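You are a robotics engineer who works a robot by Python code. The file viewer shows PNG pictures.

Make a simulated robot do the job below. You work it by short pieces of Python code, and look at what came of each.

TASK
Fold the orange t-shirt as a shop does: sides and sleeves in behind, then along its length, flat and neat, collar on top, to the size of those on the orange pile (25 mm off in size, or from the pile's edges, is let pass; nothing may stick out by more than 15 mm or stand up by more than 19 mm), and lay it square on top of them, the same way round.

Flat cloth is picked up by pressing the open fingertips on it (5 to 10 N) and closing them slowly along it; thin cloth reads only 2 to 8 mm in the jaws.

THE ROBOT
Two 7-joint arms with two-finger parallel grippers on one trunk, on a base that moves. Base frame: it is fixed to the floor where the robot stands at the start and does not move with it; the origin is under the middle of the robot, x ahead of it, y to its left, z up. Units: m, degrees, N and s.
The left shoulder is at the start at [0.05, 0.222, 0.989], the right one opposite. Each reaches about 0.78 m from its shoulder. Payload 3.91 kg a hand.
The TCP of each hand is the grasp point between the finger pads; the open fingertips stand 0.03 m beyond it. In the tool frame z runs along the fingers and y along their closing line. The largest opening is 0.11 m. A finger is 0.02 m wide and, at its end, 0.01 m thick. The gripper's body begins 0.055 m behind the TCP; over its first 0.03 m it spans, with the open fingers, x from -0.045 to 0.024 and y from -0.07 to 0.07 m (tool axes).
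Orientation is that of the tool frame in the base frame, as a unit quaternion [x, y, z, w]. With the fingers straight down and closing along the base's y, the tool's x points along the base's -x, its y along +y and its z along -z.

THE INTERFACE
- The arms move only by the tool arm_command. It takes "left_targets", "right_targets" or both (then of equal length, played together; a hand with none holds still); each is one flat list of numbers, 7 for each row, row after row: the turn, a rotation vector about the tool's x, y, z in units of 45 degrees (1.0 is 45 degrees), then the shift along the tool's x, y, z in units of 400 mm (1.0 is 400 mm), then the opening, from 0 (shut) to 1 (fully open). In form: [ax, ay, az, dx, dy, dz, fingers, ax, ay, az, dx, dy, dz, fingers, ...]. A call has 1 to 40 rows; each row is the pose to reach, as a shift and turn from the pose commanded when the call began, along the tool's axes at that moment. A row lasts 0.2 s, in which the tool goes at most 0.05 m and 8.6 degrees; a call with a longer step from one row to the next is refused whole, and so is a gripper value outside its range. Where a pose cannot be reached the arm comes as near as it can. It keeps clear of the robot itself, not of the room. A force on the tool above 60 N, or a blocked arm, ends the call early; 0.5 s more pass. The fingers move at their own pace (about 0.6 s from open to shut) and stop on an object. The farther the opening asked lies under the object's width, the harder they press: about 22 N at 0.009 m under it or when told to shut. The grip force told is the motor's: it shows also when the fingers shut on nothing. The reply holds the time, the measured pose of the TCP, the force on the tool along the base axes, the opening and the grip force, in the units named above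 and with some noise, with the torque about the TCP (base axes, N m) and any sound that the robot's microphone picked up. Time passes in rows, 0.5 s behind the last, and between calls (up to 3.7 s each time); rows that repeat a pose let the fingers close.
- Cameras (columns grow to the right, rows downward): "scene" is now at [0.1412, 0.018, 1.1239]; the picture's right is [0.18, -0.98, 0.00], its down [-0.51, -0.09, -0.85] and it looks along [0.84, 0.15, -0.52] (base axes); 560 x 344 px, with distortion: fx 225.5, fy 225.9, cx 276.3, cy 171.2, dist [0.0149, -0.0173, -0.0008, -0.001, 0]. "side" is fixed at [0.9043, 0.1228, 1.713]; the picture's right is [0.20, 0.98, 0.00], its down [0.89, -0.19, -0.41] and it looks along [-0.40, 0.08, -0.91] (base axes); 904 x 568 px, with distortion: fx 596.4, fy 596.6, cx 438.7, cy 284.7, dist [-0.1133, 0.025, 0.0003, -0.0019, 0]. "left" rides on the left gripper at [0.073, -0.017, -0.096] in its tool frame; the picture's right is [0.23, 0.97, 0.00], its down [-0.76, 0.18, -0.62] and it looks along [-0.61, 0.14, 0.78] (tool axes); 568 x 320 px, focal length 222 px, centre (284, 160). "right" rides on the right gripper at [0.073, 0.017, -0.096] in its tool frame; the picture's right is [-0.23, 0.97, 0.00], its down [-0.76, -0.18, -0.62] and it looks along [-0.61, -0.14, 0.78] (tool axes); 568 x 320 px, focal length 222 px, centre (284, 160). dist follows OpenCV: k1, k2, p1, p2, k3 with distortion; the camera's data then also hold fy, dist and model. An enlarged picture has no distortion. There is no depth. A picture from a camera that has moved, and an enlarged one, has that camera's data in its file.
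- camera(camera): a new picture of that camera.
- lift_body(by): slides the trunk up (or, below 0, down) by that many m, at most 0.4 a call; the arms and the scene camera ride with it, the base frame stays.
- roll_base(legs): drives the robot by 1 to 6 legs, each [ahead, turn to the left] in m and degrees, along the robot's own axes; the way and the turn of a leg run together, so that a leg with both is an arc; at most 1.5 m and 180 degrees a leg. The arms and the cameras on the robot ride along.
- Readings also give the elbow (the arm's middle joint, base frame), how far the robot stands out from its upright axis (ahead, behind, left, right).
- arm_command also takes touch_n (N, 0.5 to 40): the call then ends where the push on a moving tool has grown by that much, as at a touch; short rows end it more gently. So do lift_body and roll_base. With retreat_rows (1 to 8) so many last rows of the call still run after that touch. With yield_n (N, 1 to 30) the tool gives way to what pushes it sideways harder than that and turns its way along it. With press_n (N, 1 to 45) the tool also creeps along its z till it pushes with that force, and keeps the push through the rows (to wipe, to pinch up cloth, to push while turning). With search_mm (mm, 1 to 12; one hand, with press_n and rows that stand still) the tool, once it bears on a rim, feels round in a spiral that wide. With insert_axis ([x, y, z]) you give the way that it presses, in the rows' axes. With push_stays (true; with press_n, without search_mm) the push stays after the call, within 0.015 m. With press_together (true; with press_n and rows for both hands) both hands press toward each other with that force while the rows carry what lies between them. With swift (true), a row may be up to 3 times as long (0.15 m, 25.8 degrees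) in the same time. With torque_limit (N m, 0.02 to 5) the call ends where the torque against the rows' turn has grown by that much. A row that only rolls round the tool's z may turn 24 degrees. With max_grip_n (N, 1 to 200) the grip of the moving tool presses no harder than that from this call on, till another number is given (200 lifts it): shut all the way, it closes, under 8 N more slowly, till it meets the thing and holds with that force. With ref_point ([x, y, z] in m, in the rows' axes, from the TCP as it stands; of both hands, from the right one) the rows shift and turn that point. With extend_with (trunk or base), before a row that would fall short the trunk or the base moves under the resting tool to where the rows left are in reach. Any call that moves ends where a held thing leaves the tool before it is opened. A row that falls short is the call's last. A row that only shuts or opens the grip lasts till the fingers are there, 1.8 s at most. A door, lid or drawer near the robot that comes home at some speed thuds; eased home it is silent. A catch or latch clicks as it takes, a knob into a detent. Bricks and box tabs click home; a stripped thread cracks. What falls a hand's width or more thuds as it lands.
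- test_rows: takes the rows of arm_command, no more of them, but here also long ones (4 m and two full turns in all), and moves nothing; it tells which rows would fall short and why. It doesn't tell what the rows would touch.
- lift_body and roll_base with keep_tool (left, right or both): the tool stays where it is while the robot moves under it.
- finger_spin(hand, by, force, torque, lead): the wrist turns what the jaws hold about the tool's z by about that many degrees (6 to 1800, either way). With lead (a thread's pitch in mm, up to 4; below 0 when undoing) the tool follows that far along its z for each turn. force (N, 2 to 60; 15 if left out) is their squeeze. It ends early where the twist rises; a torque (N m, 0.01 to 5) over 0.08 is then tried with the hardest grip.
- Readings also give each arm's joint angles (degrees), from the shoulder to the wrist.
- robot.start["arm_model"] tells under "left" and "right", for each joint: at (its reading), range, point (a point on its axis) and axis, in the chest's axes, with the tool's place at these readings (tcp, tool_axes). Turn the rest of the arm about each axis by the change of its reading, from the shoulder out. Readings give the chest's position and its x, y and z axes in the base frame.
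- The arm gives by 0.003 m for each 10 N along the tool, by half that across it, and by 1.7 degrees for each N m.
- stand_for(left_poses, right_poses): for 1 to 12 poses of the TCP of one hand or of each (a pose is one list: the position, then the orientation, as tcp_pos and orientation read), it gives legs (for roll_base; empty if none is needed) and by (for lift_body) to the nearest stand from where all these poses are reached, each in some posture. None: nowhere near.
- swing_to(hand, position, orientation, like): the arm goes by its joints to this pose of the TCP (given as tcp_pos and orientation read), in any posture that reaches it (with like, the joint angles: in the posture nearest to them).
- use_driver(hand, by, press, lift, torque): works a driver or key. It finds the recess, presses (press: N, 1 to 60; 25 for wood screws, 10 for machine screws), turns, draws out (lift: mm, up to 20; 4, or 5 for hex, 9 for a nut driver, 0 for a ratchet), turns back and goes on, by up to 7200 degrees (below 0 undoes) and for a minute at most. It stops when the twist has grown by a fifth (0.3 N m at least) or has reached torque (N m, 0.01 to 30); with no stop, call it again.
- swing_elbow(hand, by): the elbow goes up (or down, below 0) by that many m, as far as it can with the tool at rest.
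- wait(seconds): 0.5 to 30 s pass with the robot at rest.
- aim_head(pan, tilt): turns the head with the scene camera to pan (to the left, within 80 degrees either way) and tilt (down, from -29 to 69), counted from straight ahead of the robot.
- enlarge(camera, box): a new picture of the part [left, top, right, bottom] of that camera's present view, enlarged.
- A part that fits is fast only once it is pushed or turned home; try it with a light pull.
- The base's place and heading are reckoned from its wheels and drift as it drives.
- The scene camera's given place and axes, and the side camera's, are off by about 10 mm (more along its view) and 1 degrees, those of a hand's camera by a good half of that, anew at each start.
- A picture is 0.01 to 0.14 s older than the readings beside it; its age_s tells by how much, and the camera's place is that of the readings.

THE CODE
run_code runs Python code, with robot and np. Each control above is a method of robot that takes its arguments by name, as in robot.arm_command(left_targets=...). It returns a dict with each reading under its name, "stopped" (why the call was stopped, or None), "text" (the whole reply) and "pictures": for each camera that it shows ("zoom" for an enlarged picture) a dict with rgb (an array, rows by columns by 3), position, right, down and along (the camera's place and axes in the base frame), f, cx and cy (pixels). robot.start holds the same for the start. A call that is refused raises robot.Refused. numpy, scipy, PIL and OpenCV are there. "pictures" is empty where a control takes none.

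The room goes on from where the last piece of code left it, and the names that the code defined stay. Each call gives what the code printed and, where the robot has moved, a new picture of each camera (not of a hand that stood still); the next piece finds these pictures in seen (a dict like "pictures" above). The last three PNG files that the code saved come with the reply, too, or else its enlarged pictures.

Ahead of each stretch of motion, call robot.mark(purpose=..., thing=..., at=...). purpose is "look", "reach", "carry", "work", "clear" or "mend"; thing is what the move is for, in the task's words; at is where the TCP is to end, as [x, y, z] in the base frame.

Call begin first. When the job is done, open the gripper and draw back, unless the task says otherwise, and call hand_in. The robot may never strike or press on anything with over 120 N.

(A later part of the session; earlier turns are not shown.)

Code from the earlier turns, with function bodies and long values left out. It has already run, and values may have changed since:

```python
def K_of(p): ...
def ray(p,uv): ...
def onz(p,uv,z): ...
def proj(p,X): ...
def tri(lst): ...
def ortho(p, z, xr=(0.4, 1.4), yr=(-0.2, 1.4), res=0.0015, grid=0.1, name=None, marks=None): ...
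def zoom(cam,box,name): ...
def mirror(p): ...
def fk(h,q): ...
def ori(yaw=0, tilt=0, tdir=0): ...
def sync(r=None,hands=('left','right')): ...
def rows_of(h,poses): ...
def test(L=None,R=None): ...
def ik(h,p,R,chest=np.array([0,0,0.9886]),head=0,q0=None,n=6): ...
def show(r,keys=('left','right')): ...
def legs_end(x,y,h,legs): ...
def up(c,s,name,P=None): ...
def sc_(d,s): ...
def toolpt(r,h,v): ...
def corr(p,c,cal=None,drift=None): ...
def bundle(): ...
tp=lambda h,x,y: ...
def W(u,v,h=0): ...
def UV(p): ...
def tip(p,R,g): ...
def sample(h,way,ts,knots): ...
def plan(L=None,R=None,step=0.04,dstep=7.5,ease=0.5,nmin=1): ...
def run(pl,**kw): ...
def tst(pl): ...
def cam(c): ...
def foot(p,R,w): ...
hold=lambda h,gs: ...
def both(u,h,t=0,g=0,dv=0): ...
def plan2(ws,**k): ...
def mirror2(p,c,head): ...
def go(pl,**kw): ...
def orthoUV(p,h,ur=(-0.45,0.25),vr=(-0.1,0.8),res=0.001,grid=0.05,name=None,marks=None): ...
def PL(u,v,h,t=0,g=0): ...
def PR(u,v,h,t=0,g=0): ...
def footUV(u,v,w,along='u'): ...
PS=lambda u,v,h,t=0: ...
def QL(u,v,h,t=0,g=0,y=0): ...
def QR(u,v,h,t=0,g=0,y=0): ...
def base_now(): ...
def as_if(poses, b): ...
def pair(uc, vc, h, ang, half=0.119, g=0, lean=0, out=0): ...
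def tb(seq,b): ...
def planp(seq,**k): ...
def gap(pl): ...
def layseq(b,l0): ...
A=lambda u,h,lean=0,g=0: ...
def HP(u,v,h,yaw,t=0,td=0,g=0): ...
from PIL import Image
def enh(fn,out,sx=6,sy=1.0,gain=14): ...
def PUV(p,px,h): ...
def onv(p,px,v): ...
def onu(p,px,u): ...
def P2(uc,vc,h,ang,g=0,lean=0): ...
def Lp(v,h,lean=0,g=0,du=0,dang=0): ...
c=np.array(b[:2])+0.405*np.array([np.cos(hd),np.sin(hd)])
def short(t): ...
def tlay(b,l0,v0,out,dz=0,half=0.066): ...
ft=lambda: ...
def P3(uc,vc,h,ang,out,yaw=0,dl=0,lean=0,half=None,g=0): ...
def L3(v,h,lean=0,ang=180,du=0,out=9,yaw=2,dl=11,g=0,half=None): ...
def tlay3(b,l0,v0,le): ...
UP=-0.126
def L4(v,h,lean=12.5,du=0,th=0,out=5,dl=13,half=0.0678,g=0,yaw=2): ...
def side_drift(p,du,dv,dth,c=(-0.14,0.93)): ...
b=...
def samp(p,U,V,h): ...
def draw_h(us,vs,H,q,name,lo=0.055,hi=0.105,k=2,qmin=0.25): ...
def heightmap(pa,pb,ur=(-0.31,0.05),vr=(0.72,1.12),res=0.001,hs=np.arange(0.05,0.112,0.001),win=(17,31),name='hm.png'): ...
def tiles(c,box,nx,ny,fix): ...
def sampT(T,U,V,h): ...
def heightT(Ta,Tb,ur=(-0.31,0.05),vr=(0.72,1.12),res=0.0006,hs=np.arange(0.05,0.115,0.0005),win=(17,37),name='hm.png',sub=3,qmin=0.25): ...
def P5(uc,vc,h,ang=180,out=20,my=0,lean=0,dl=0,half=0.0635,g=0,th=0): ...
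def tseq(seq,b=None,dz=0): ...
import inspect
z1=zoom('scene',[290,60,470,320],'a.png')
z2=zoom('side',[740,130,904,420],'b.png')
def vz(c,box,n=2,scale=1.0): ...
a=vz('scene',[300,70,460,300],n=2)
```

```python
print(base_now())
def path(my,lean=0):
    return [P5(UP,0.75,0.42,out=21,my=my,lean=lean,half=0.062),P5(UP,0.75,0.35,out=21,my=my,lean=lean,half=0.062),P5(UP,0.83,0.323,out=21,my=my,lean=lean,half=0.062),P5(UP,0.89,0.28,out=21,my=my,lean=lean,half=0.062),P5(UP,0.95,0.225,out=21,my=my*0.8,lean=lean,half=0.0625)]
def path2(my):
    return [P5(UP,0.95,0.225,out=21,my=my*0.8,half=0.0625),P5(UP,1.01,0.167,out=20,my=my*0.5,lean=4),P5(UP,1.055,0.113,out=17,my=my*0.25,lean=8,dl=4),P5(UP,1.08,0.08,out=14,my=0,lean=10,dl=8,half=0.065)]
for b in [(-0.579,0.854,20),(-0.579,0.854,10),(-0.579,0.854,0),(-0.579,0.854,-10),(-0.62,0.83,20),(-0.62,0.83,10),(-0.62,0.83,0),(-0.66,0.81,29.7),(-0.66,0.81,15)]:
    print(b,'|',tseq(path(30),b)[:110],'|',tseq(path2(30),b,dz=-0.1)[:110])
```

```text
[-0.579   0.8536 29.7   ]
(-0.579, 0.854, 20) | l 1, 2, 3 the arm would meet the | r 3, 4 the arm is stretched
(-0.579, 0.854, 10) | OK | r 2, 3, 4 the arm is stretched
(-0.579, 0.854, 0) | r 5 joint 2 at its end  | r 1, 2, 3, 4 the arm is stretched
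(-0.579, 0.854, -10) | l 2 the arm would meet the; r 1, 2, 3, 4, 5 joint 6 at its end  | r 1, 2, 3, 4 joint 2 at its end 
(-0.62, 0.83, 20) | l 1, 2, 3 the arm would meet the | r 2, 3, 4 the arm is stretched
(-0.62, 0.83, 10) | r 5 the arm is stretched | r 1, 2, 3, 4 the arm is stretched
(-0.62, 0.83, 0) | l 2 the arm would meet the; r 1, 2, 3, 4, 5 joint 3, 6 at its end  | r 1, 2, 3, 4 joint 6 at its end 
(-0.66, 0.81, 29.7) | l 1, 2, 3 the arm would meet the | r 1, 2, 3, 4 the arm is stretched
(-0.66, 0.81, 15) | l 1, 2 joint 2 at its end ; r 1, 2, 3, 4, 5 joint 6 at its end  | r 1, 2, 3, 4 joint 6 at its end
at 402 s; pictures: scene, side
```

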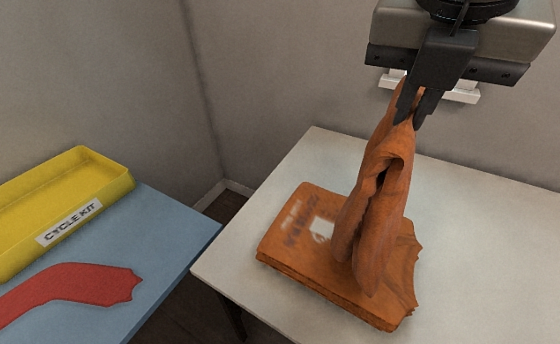

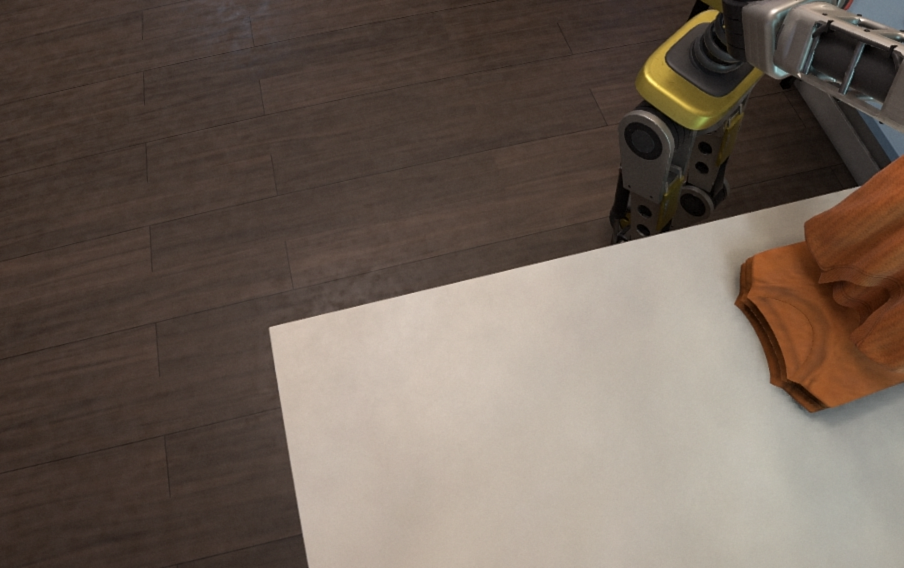

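```python
robot.mark(purpose='mend',thing='orange t-shirt',at=[float(x) for x in W(UP-0.062,0.87,0.45)])
pl=planp([P5(UP,0.872,0.425,out=21,my=30,half=0.0625)],step=0.02,dstep=4.5);print(gap(pl),len(pl['left']));r=go(pl)
a=vz('scene',[300,70,480,310],n=2);Image.fromarray(a).save('a.png')
z2=zoom('side',[740,130,904,420],'b.png')
```

```text
0.027971378298086203 7
t 403.8 stopped: None | base [0.2888, 0.802, 31.4] chest [0.285, 0.8, 1.221]
  left [0.6652, 0.8243, 1.2298] F [1.8, 0.0, -0.5] w 0.0063 g 12.9 q [135.7, -18.4, -95.3, 73.6, -63.7, 84.8, 89.8]
  right [0.8091, 0.8281, 1.2305] F [1.1, 0.7, 0.0] w 0.0053 g 13.7 q [129.6, 43.2, -119.0, 74.0, -42.0, 99.1, -91.7]
   ["left joints allow a turn about the tool's z of: [260.0, -20.0]", "right joints allow a turn about the tool's z of: [270.0, -90.0]", 'stops so far: 2']
at 404 s; pictures: scene, right, left, side, a.png, b.png
```

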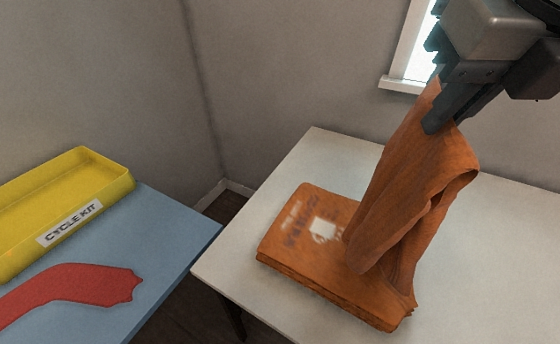

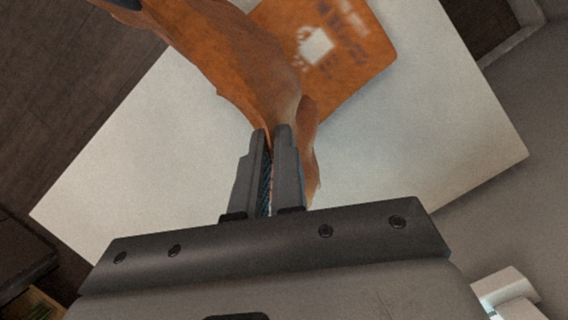

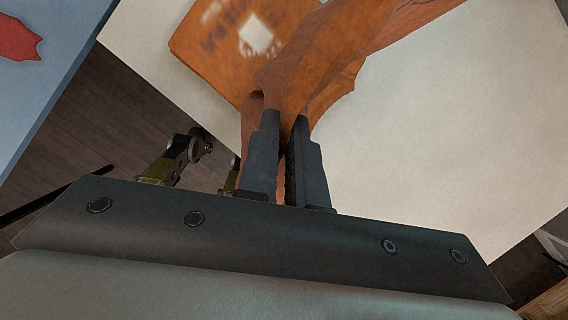

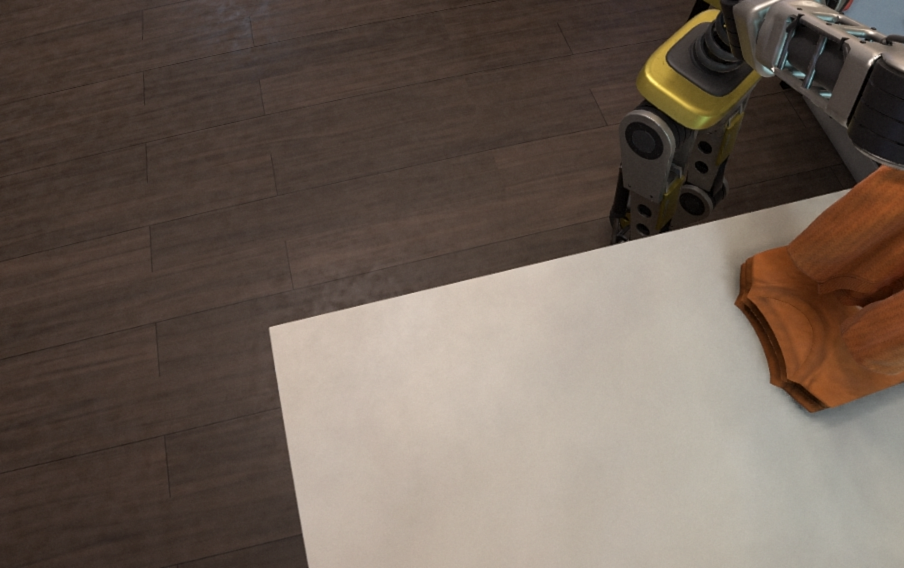

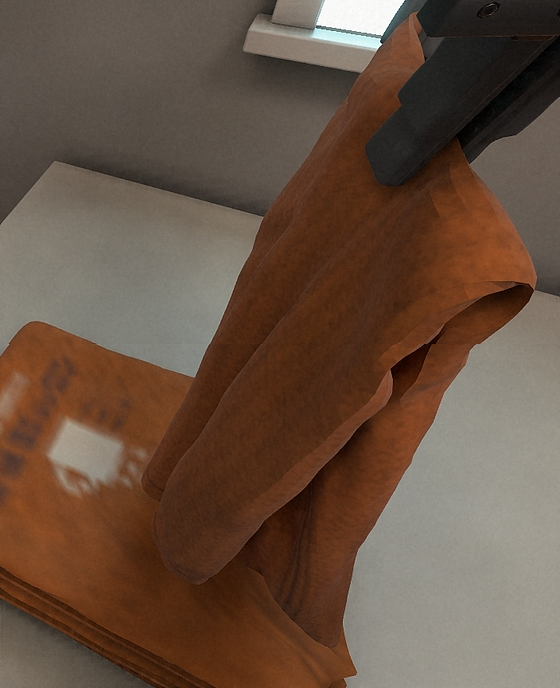

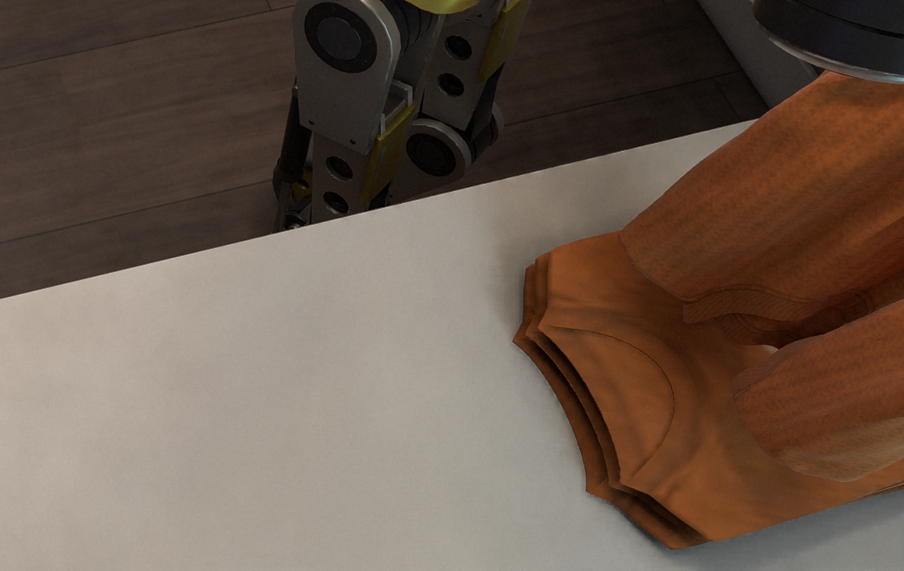

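```python
def rel(hd,bu,dv,h,dz,**k):
    b=(bu,0.5,hd)
    return tseq([P5(UP,0.5+dv,h,**k)],b,dz=dz)
for hd in (60,75,90):
  for bu in (-0.56,-0.60):
    print(hd,bu)
    for dv in (0.1,0.2,0.3,0.4):
        print('   ',dv,'| high:',rel(hd,bu,dv,0.38,0,out=21,my=10)[:70],'| low:',rel(hd,bu,dv,0.06,-0.11,out=18,lean=10)[:70])
```

```text
60 -0.56
    0.1 | high: l 1 the arm would meet the | low: OK
    0.2 | high: OK | low: OK
    0.3 | high: OK | low: OK
    0.4 | high: r 1 the arm is stretched | low: r 1 the arm is stretched
60 -0.6
    0.1 | high: l 1 the arm would meet the | low: l 1 joint 2 at its end 
    0.2 | high: OK | low: OK
    0.3 | high: OK | low: OK
    0.4 | high: r 1 joint 6 at its end  | low: r 1 the arm is stretched
75 -0.56
    0.1 | high: l 1 the arm would meet the; r 1 joint 6 at its end  | low: l 1 joint 2 at its end 
    0.2 | high: l 1 the arm would meet the | low: l 1 joint 2 at its end 
    0.3 | high: l 1 the arm would meet the | low: l 1 joint 2 at its end 
    0.4 | high: l 1 joint 2 at its end  | low: l 1 joint 2 at its end 
75 -0.6
    0.1 | high: l 1 the arm would meet the; r 1 joint 6 at its end  | low: l 1 the arm would meet the
    0.2 | high: l 1 the arm would meet the | low: l 1 joint 2 at its end 
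    0.3 | high: l 1 the arm would meet the | low: l 1 joint 2 at its end 
    0.4 | high: l 1 joint 2 at its end  | low: l 1 joint 2 at its end 
90 -0.56
    0.1 | high: l 1 the arm would meet the | low: l 1 the arm would meet the
    0.2 | high: l 1 the arm would meet the | low: l 1 joint 2 at its end 
    0.3 | high: l 1 the arm would meet the | low: l 1 joint 2 at its end 
    0.4 | high: l 1 the arm would meet the | low: l 1 joint 2 at its end 
90 -0.6
    0.1 | high: l 1 the arm would meet the; r 1 joint 6 at its end  | low: l 1 the arm would meet the
    0.2 | high: l 1 the arm would meet the; r 1 joint 1, 6 at its end  | low: l 1 the arm would meet the
    0.3 | high: l 1 the arm would meet the; r 1 joint 1, 6 at its end  | low: l 1 the arm would meet the
    0.4 | high: l 1 the arm would meet the | low: l 1 the arm would meet the
at 405 s; pictures: scene, side
```

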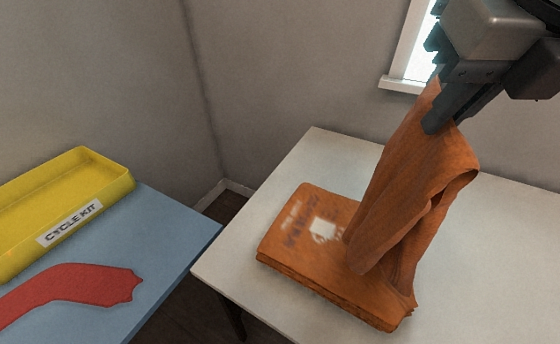

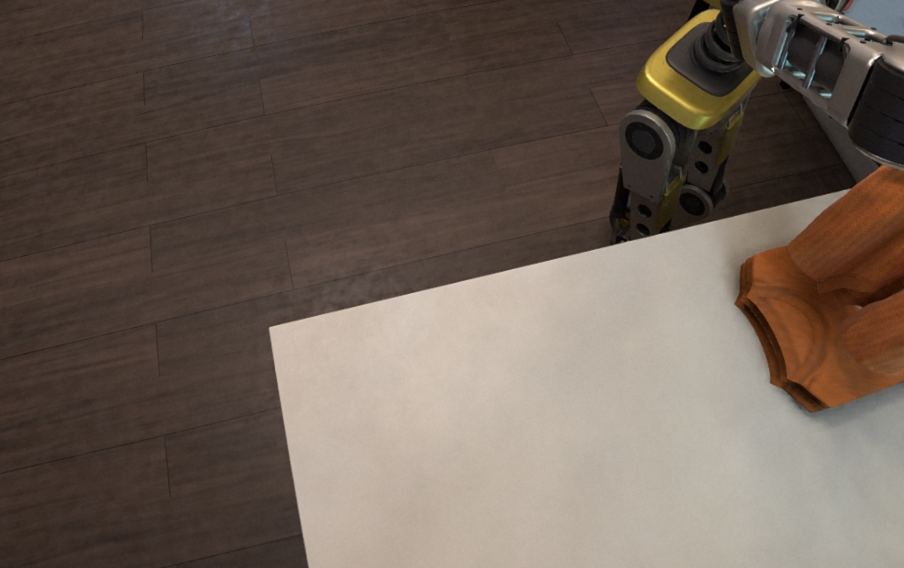

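```python
b=base_now();VC=0.48
from scipy.optimize import fsolve
f=lambda x: legs_end(b[0],b[1],b[2],[[x[0],53],[x[1],-b[2]-53]])[:2]-[-0.87,VC]
x=fsolve(f,[-0.3,-0.2]);legs=[[float(x[0]),53.0],[float(x[1]),float(-b[2]-53)]];print(legs,legs_end(*b,legs))
# reach tests for the poses at the new stand
bb=(-0.87,VC,0)
print(tseq([P5(-0.47,0.40,0.40,120,20,10),P5(-0.45,VC,0.36,90,20)],bb))
print(tseq([P5(-0.45,VC,0.36,90,20),P5(-0.44,VC,0.22,90,20),P5(-0.44,VC,0.09,90,20),P5(-0.36,VC,0.07,90,20,lean=8)],bb,dz=-0.15))
for ln in (0,10,20): print(ln,tseq([P5(-0.2,VC,0.06,90,20,lean=8),P5(-0.075,VC,0.04,90,18,lean=ln),P5(0.0,VC,0.04,90,18,lean=ln)],(-0.62,VC,0),dz=-0.15))
```

```text
[[-0.35641968299337945, 53.0], [-0.14520677699218493, -82.7]] [-0.87  0.48 -0.  ]
OK
OK
0 OK
10 l 3 the arm is stretched; r 3 the arm is stretched
20 l 3 the arm is stretched; r 3 the arm is stretched
at 405 s; pictures: scene, side
```

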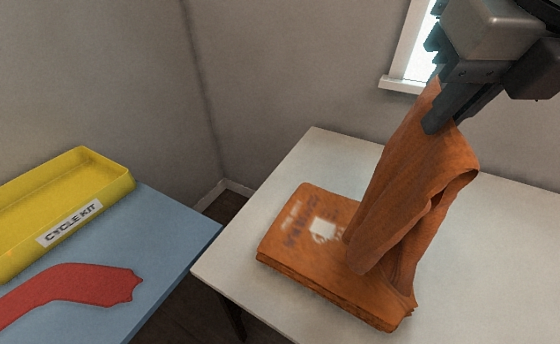

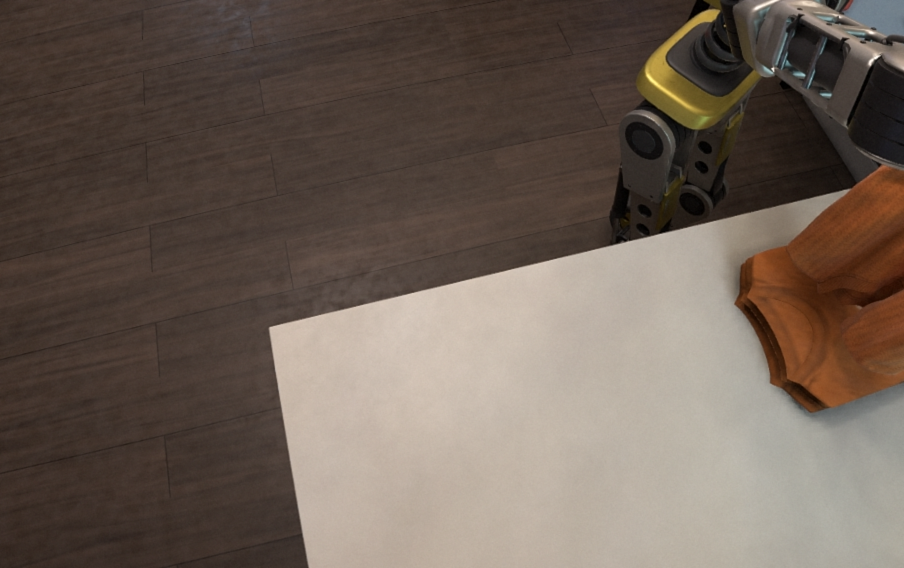

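```python
robot.mark(purpose='mend',thing='orange t-shirt',at=[float(x) for x in W(-0.44,VC+0.0635,0.12)])
r=robot.roll_base(legs=legs);show(r);sync(r);print(base_now());ft()
```

```text
t 411.0 stopped: None | base [0.0025, 0.4163, 3.6] chest [0.0054, 0.4179, 1.221]
  left [0.3543, 0.2639, 1.2295] F [0.3, -1.8, 0.2] w 0.0059 g 12.3 q [135.6, -18.4, -95.3, 73.5, -63.6, 84.9, 89.7]
  right [0.4839, 0.2022, 1.2293] F [-0.3, -0.1, 0.5] w 0.0053 g 13.6 q [129.3, 43.2, -118.7, 74.0, -42.1, 99.1, -91.8]
[-0.8697  0.4799  1.9   ]
[array([-0.5149,  0.3162,  0.4244]), array([-0.4037,  0.2593,  0.4243])]
at 411 s; pictures: scene, right, left, side
```

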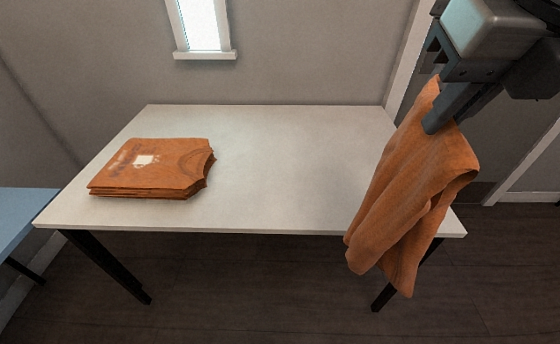

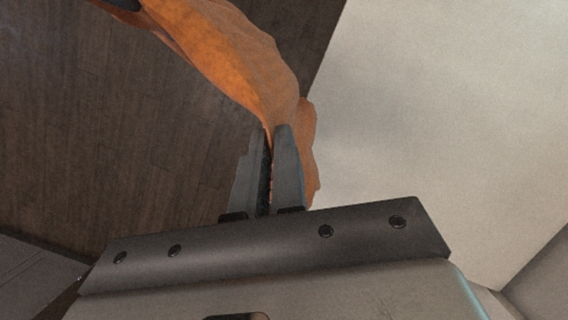

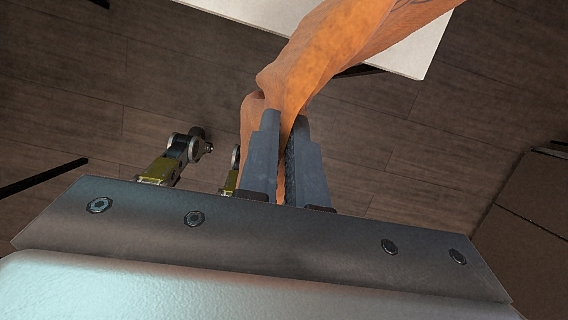

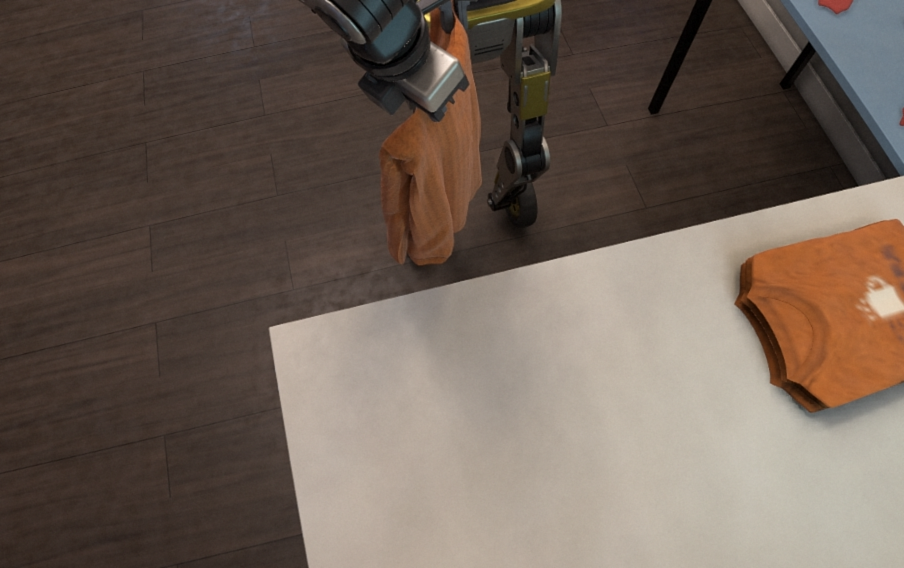

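```python
pc=cam('scene')
def edge_pts(p,cols,r0,r1):
    g=p['rgb'].astype(float).mean(2);out=[]
    for c in cols:
        col=g[r0:r1,c-1:c+2].mean(1);d=np.diff(col);k=np.argmin(d);out.append((c,r0+k+1))
    return out
z=corr(zoom('scene',[20,190,200,260],'a.png'),'scene');z2=corr(zoom('scene',[180,190,360,260],'b.png'),'scene')
im=orthoUV(pc,0.002,ur=(-0.5,0.45),vr=(-0.15,1.35),res=0.0015,grid=0.1,name='c.png')
```

```text
at 414 s; pictures: a.png, b.png, c.png
```

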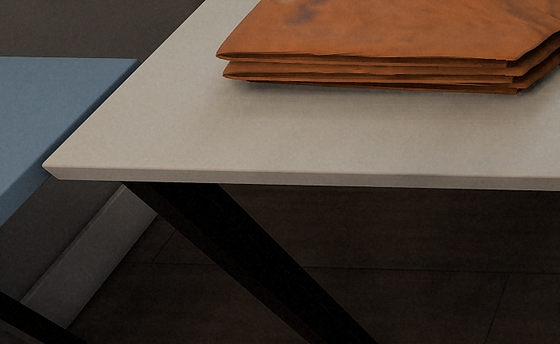

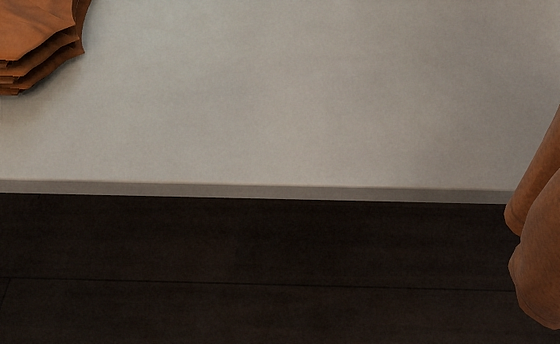

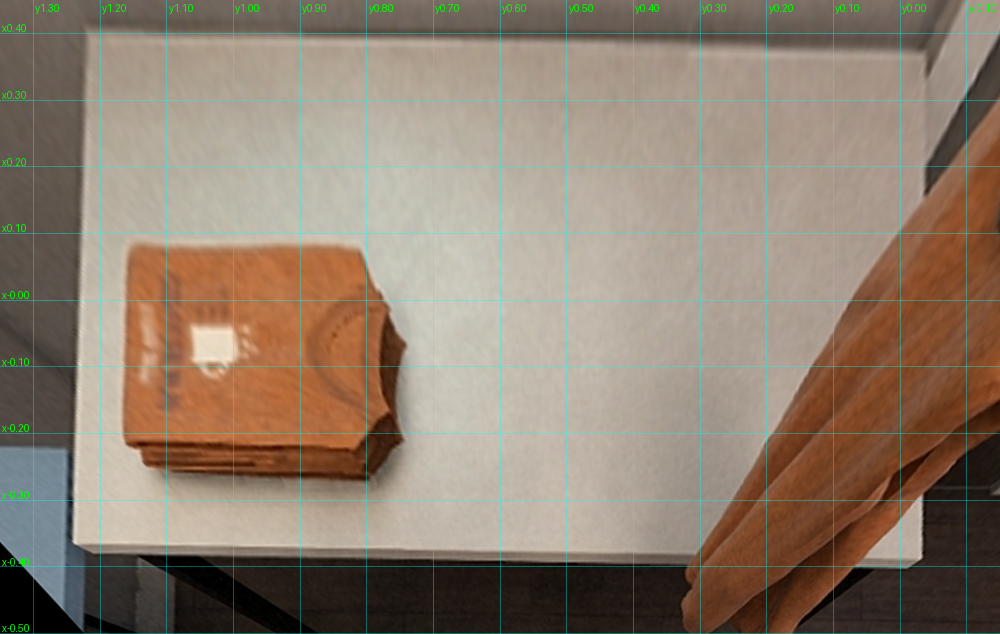

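```python
print(PUV(z,(44,166),0.002),PUV(z,(540,177),0.002),PUV(z2,(20,180),0.002),PUV(z2,(500,190),0.002))
UE=-0.379
ws=[P5(-0.465,0.385,0.41,121,21,15),P5(-0.465,VC,0.39,91,21,0)]
pl=planp(ws,step=0.035,dstep=6);print(gap(pl),len(pl['left']));r=go(pl)
if r and not r['stopped']:
    r=robot.lift_body(by=-0.15);show(r);sync(r);ft()
```

```text
[-0.364  1.238  0.002] [-0.373  0.745  0.002] [-0.374  0.765  0.002] [-0.381  0.321  0.002]
0.028067825166340894 16
t 417.3 stopped: None | base [0.0024, 0.4163, 3.6] chest [0.0049, 0.4177, 1.2217]
  left [0.4066, 0.5044, 1.1949] F [0.5, -1.7, 0.4] w 0.0053 g 21.7 q [107.7, 35.9, -83.5, 101.9, -64.2, 83.7, -22.1]
  right [0.4125, 0.3556, 1.195] F [0.6, 0.1, 0.3] w 0.0053 g 13.5 q [137.7, 36.5, -121.4, 105.4, -42.0, 65.0, -36.6]
   ["left joints allow a turn about the tool's z of: [150.0, -230.0]", "right joints allow a turn about the tool's z of: [230.0, -150.0]", 'stops so far: 2']
t 419.6 stopped: None | base [0.0024, 0.4163, 3.6] chest [0.0048, 0.418, 1.0706]
  left [0.4062, 0.5039, 1.0459] F [0.8, -1.9, 0.6] w 0.0053 g 22.0 q [109.1, 35.8, -84.9, 101.8, -63.3, 83.0, -22.4]
  right [0.4132, 0.3559, 1.0459] F [0.4, 0.4, -0.1] w 0.0053 g 13.2 q [138.3, 36.2, -121.9, 105.0, -41.3, 65.0, -37.1]
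[array([-0.4664,  0.5433,  0.2409]), array([-0.464 ,  0.4166,  0.2409])]
at 420 s; pictures: scene, right, left, side
```

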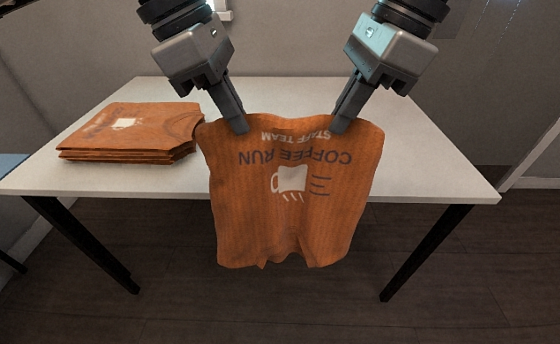

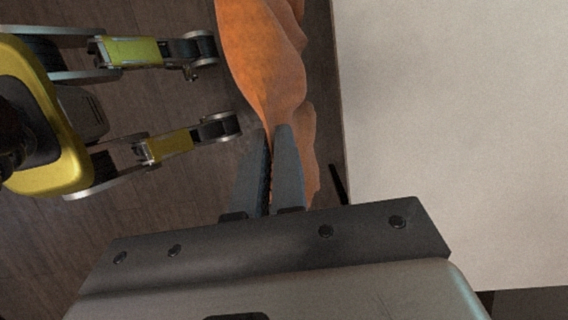

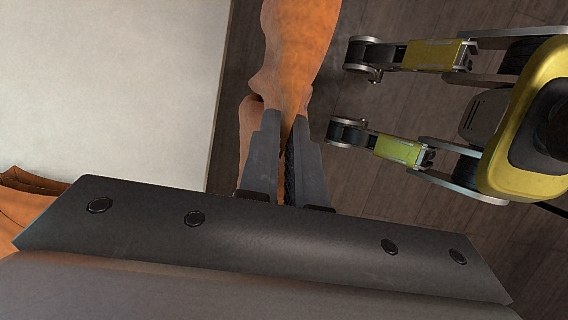

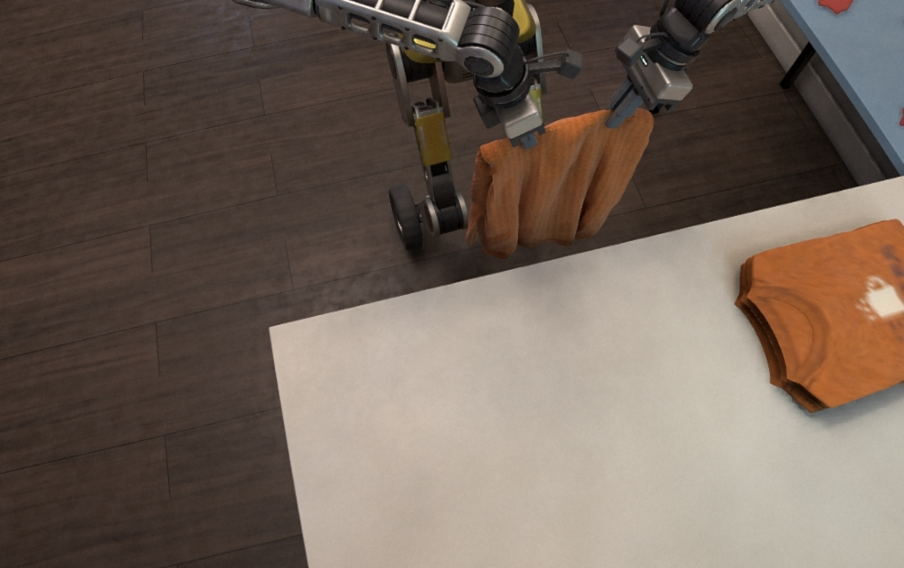

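```python
z1=corr(zoom('scene',[170,100,410,285],'a.png'),'scene');z2=corr(zoom('side',[440,90,690,270],'b.png'),'side')
Image.fromarray(z1['rgb']).resize((1120,688),Image.LANCZOS).save('a.png')
```

```text
at 422 s; pictures: b.png, a.png
```

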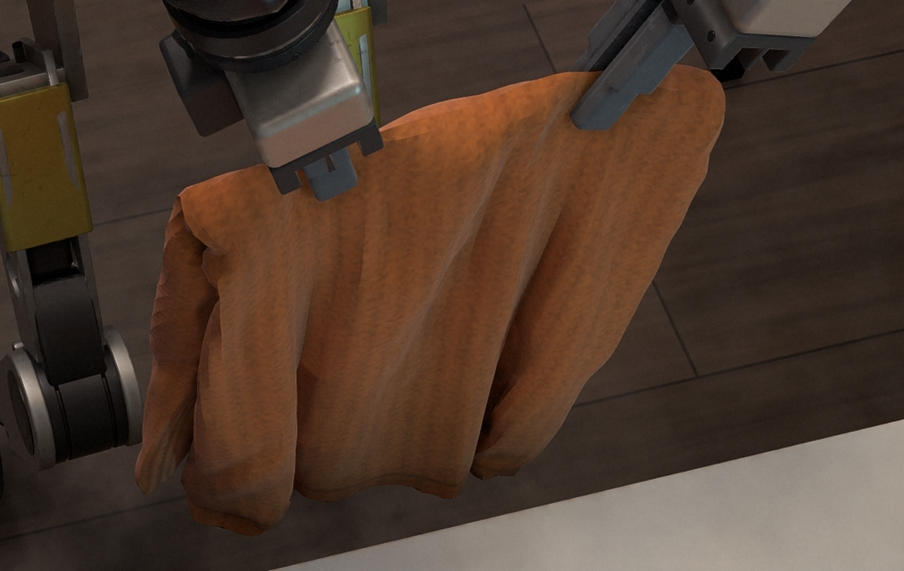

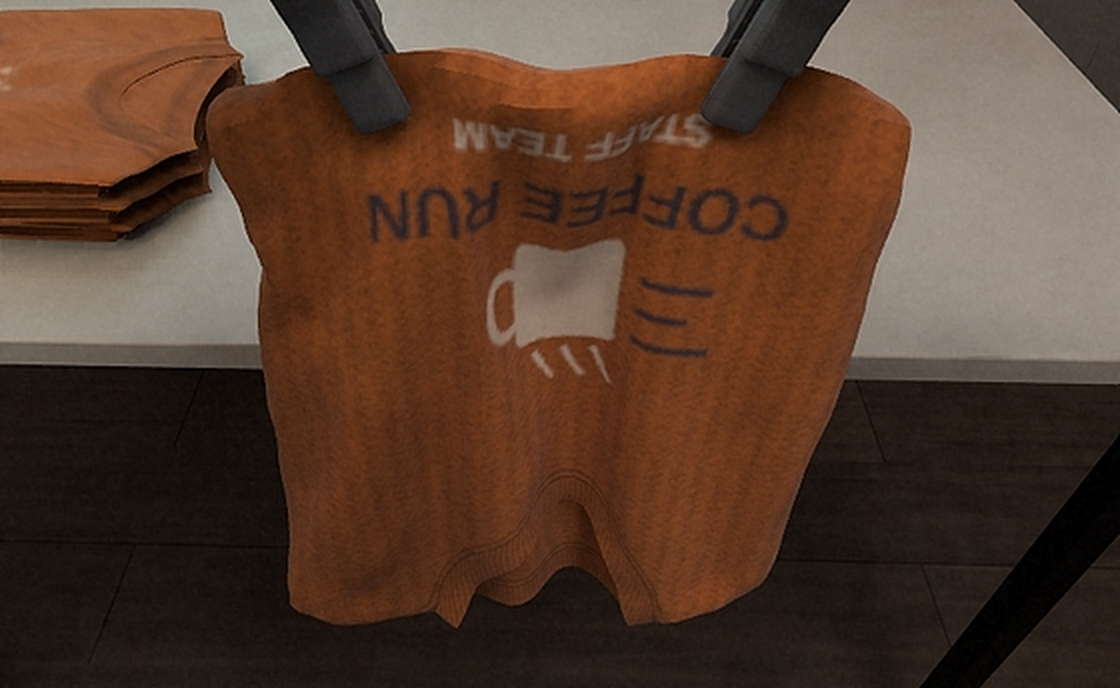

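```python
for nm,px in [('Lsh',(290,602)),('Rsh',(768,578)),('Ltip',(458,630)),('Rtip',(630,626)),('Lneck',(432,605)),('Rneck',(662,620)),('Ltop',(207,130)),('Rtop',(911,130)),('Lmid',(259,330)),('Rmid',(856,330)),('apex',(560,70)),('txtL',(370,215)),('txtR',(788,215))]:
    print(nm,[onu(z1,(px[0]/2,px[1]/2),u) for u in(-0.475,-0.50)])
for nm,px in [('R hem out',(185,490)),('R hem in',(292,505)),('L hem in',(472,470)),('L hem out',(545,445)),('mid',(380,485))]:
    print(nm,[onu(z2,px,u) for u in(-0.44,-0.42)])
```

```text
Lsh [array([-0.475,  0.654, -0.151]), array([-0.5  ,  0.639, -0.098])]
Rsh [array([-0.475,  0.333, -0.11 ]), array([-0.5  ,  0.347, -0.061])]
Ltip [array([-0.475,  0.54 , -0.192]), array([-0.5  ,  0.535, -0.135])]
Rtip [array([-0.475,  0.416, -0.183]), array([-0.5  ,  0.423, -0.127])]
Lneck [array([-0.475,  0.556, -0.153]), array([-0.5  ,  0.549, -0.1  ])]
Rneck [array([-0.475,  0.395, -0.173]), array([-0.5  ,  0.404, -0.118])]
Ltop [array([-0.475,  0.611,  0.237]), array([-0.5  ,  0.6  ,  0.254])]
Rtop [array([-0.475,  0.347,  0.237]), array([-0.5  ,  0.361,  0.253])]
Lmid [array([-0.475,  0.616,  0.126]), array([-0.5  ,  0.604,  0.153])]
Rmid [array([-0.475,  0.339,  0.127]), array([-0.5  ,  0.353,  0.154])]
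apex [array([-0.475,  0.479,  0.262]), array([-0.5  ,  0.48 ,  0.277])]
txtL [array([-0.475,  0.555,  0.196]), array([-0.5  ,  0.549,  0.216])]
txtR [array([-0.475,  0.384,  0.196]), array([-0.5  ,  0.394,  0.216])]
R hem out [array([-0.44 ,  0.348,  0.002]), array([-0.42 ,  0.34 ,  0.042])]
R hem in [array([-0.44 ,  0.419, -0.052]), array([-0.42 ,  0.408, -0.008])]
L hem in [array([-0.44 ,  0.537, -0.061]), array([-0.42 ,  0.52 , -0.017])]
L hem out [array([-0.44 ,  0.582, -0.049]), array([-0.42 ,  0.563, -0.006])]
mid [array([-0.44 ,  0.476, -0.052]), array([-0.42 ,  0.462, -0.009])]
at 422 s; pictures: none, as the robot has not moved
```

```python
robot.mark(purpose='mend',thing='orange t-shirt',at=[float(x) for x in W(-0.465,VC+0.0635,0.27)])
pl=planp([P5(-0.465,VC,0.245,91,34,0,half=0.063)],step=0.035,dstep=4);print(gap(pl),len(pl['left']));r=go(pl)
z1=corr(zoom('scene',[170,100,410,285],'a.png'),'scene');z2=corr(zoom('side',[440,90,690,270],'b.png'),'side')
Image.fromarray(z1['rgb']).resize((1120,688),Image.LANCZOS).save('a.png')
```

```text
0.04189804055447141 4
t 422.8 stopped: None | base [0.0024, 0.4163, 3.6] chest [0.0049, 0.418, 1.0706]
  left [0.4063, 0.5104, 1.0459] F [1.0, -1.7, 2.8] w 0.0053 g 22.1 q [103.0, 43.6, -80.7, 105.7, -60.7, 74.2, -26.6]
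  right [0.4139, 0.3504, 1.046] F [1.0, 0.7, -1.2] w 0.0053 g 13.6 q [133.6, 45.6, -119.2, 108.0, -38.6, 58.9, -42.3]
   ["left joints allow a turn about the tool's z of: [150.0, -240.0]", "right joints allow a turn about the tool's z of: [230.0, -140.0]", 'stops so far: 2']
at 423 s; pictures: scene, right, left, side, b.png, a.png
```

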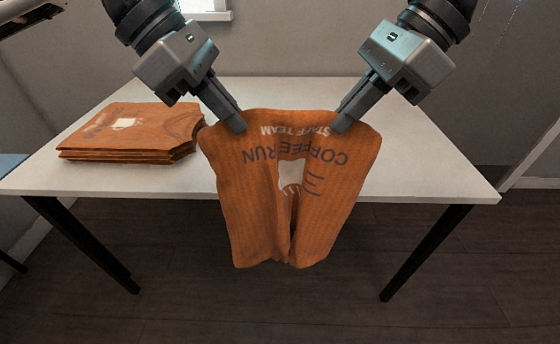

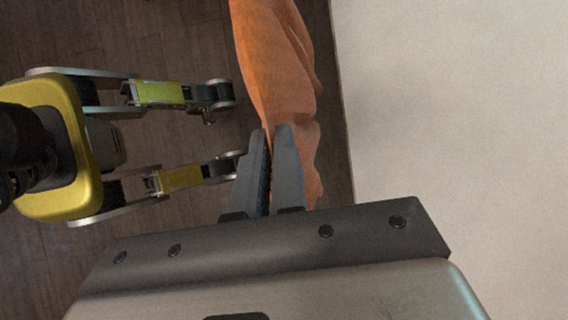

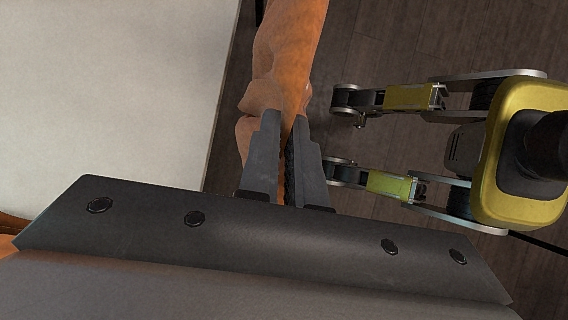

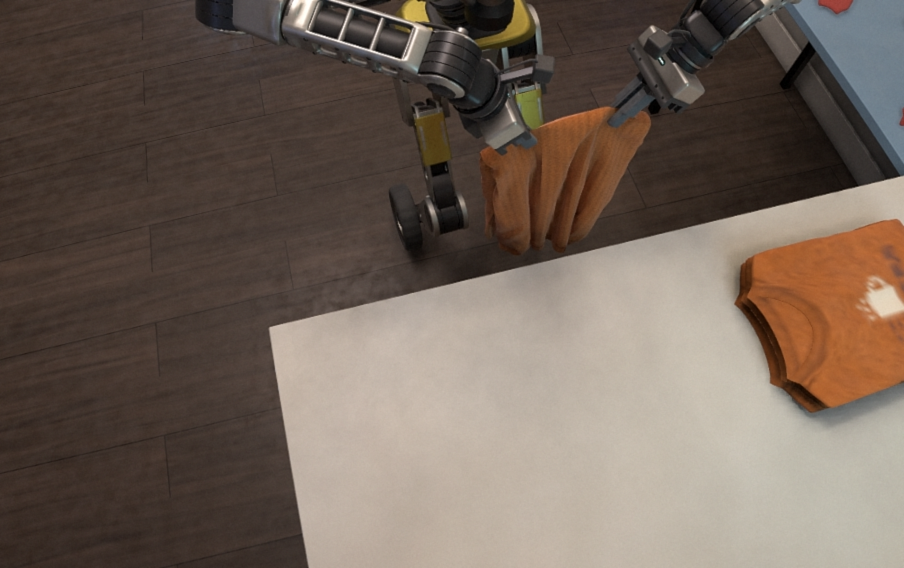

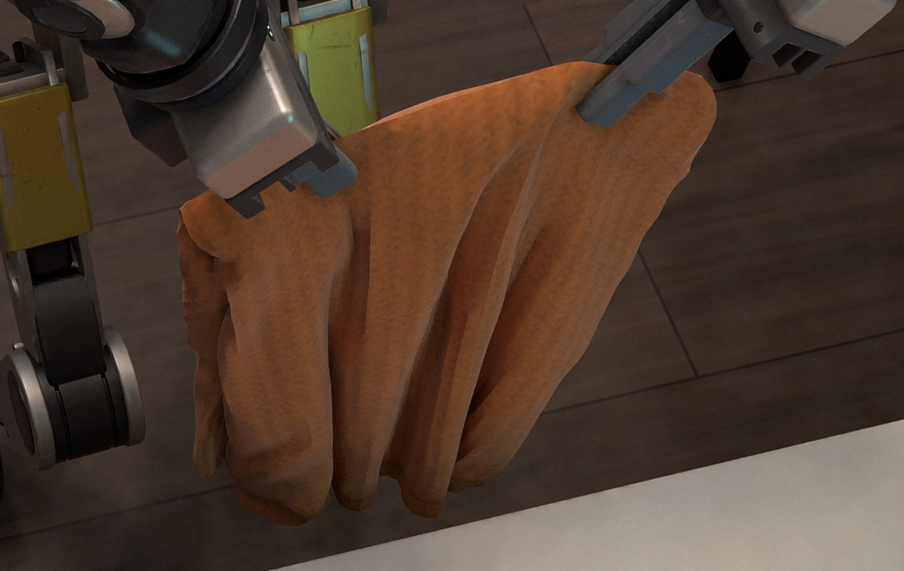

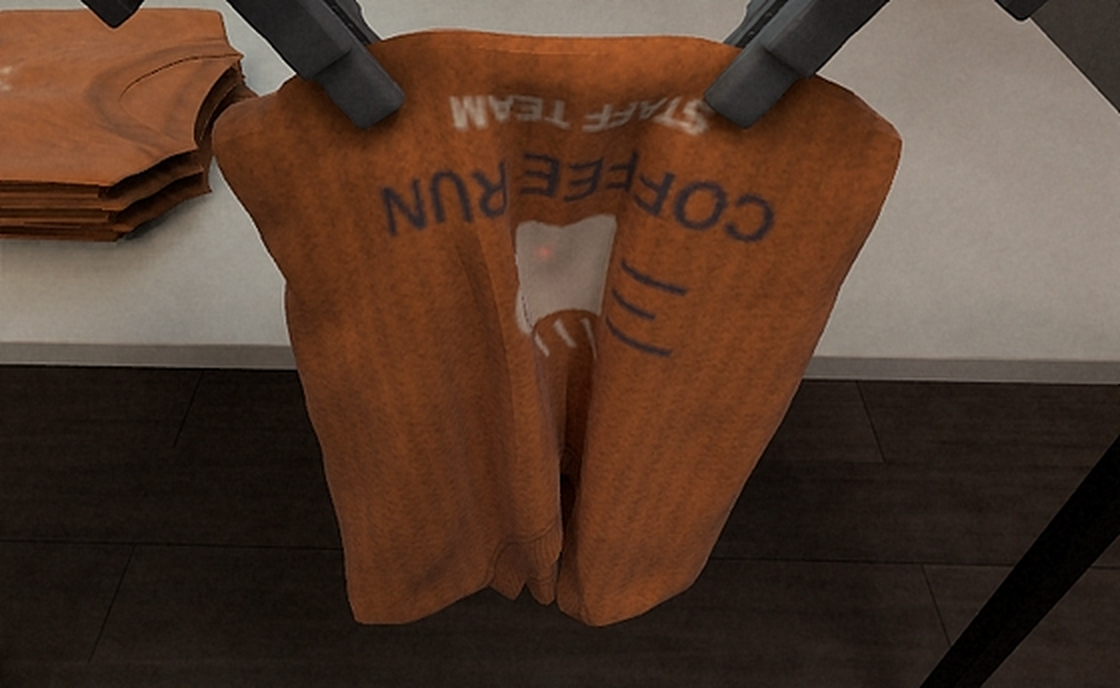

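```python
robot.mark(purpose='mend',thing='orange t-shirt',at=[float(x) for x in W(-0.47,VC+0.0635,0.27)])
seq=[P5(-0.475+du,VC,0.245,91,34,0,half=0.063) for du in(-0.02,0.022,-0.025,0.022,-0.025,0.015,-0.008,0,0)]
pl={'left':[s[0] for s in seq],'right':[s[1] for s in seq]};r=go(pl)
z1=corr(zoom('scene',[170,100,410,285],'a.png'),'scene');z2=corr(zoom('side',[440,90,690,270],'b.png'),'side')
Image.fromarray(z1['rgb']).resize((1120,688),Image.LANCZOS).save('a.png')
```

```text
t 425.2 stopped: None | base [0.0024, 0.4163, 3.6] chest [0.0051, 0.418, 1.0713]
  left [0.3958, 0.5091, 1.046] F [-0.1, -2.6, 1.0] w 0.0053 g 21.9 q [102.8, 44.5, -80.0, 108.2, -61.1, 73.9, -24.8]
  right [0.4032, 0.3501, 1.0461] F [0.3, 0.5, 0.7] w 0.0053 g 13.2 q [134.9, 46.6, -119.6, 110.6, -39.0, 58.1, -40.9]
   ["left joints allow a turn about the tool's z of: [150.0, -240.0]", "right joints allow a turn about the tool's z of: [230.0, -140.0]", 'stops so far: 2']
at 425 s; pictures: scene, right, left, side, b.png, a.png
```

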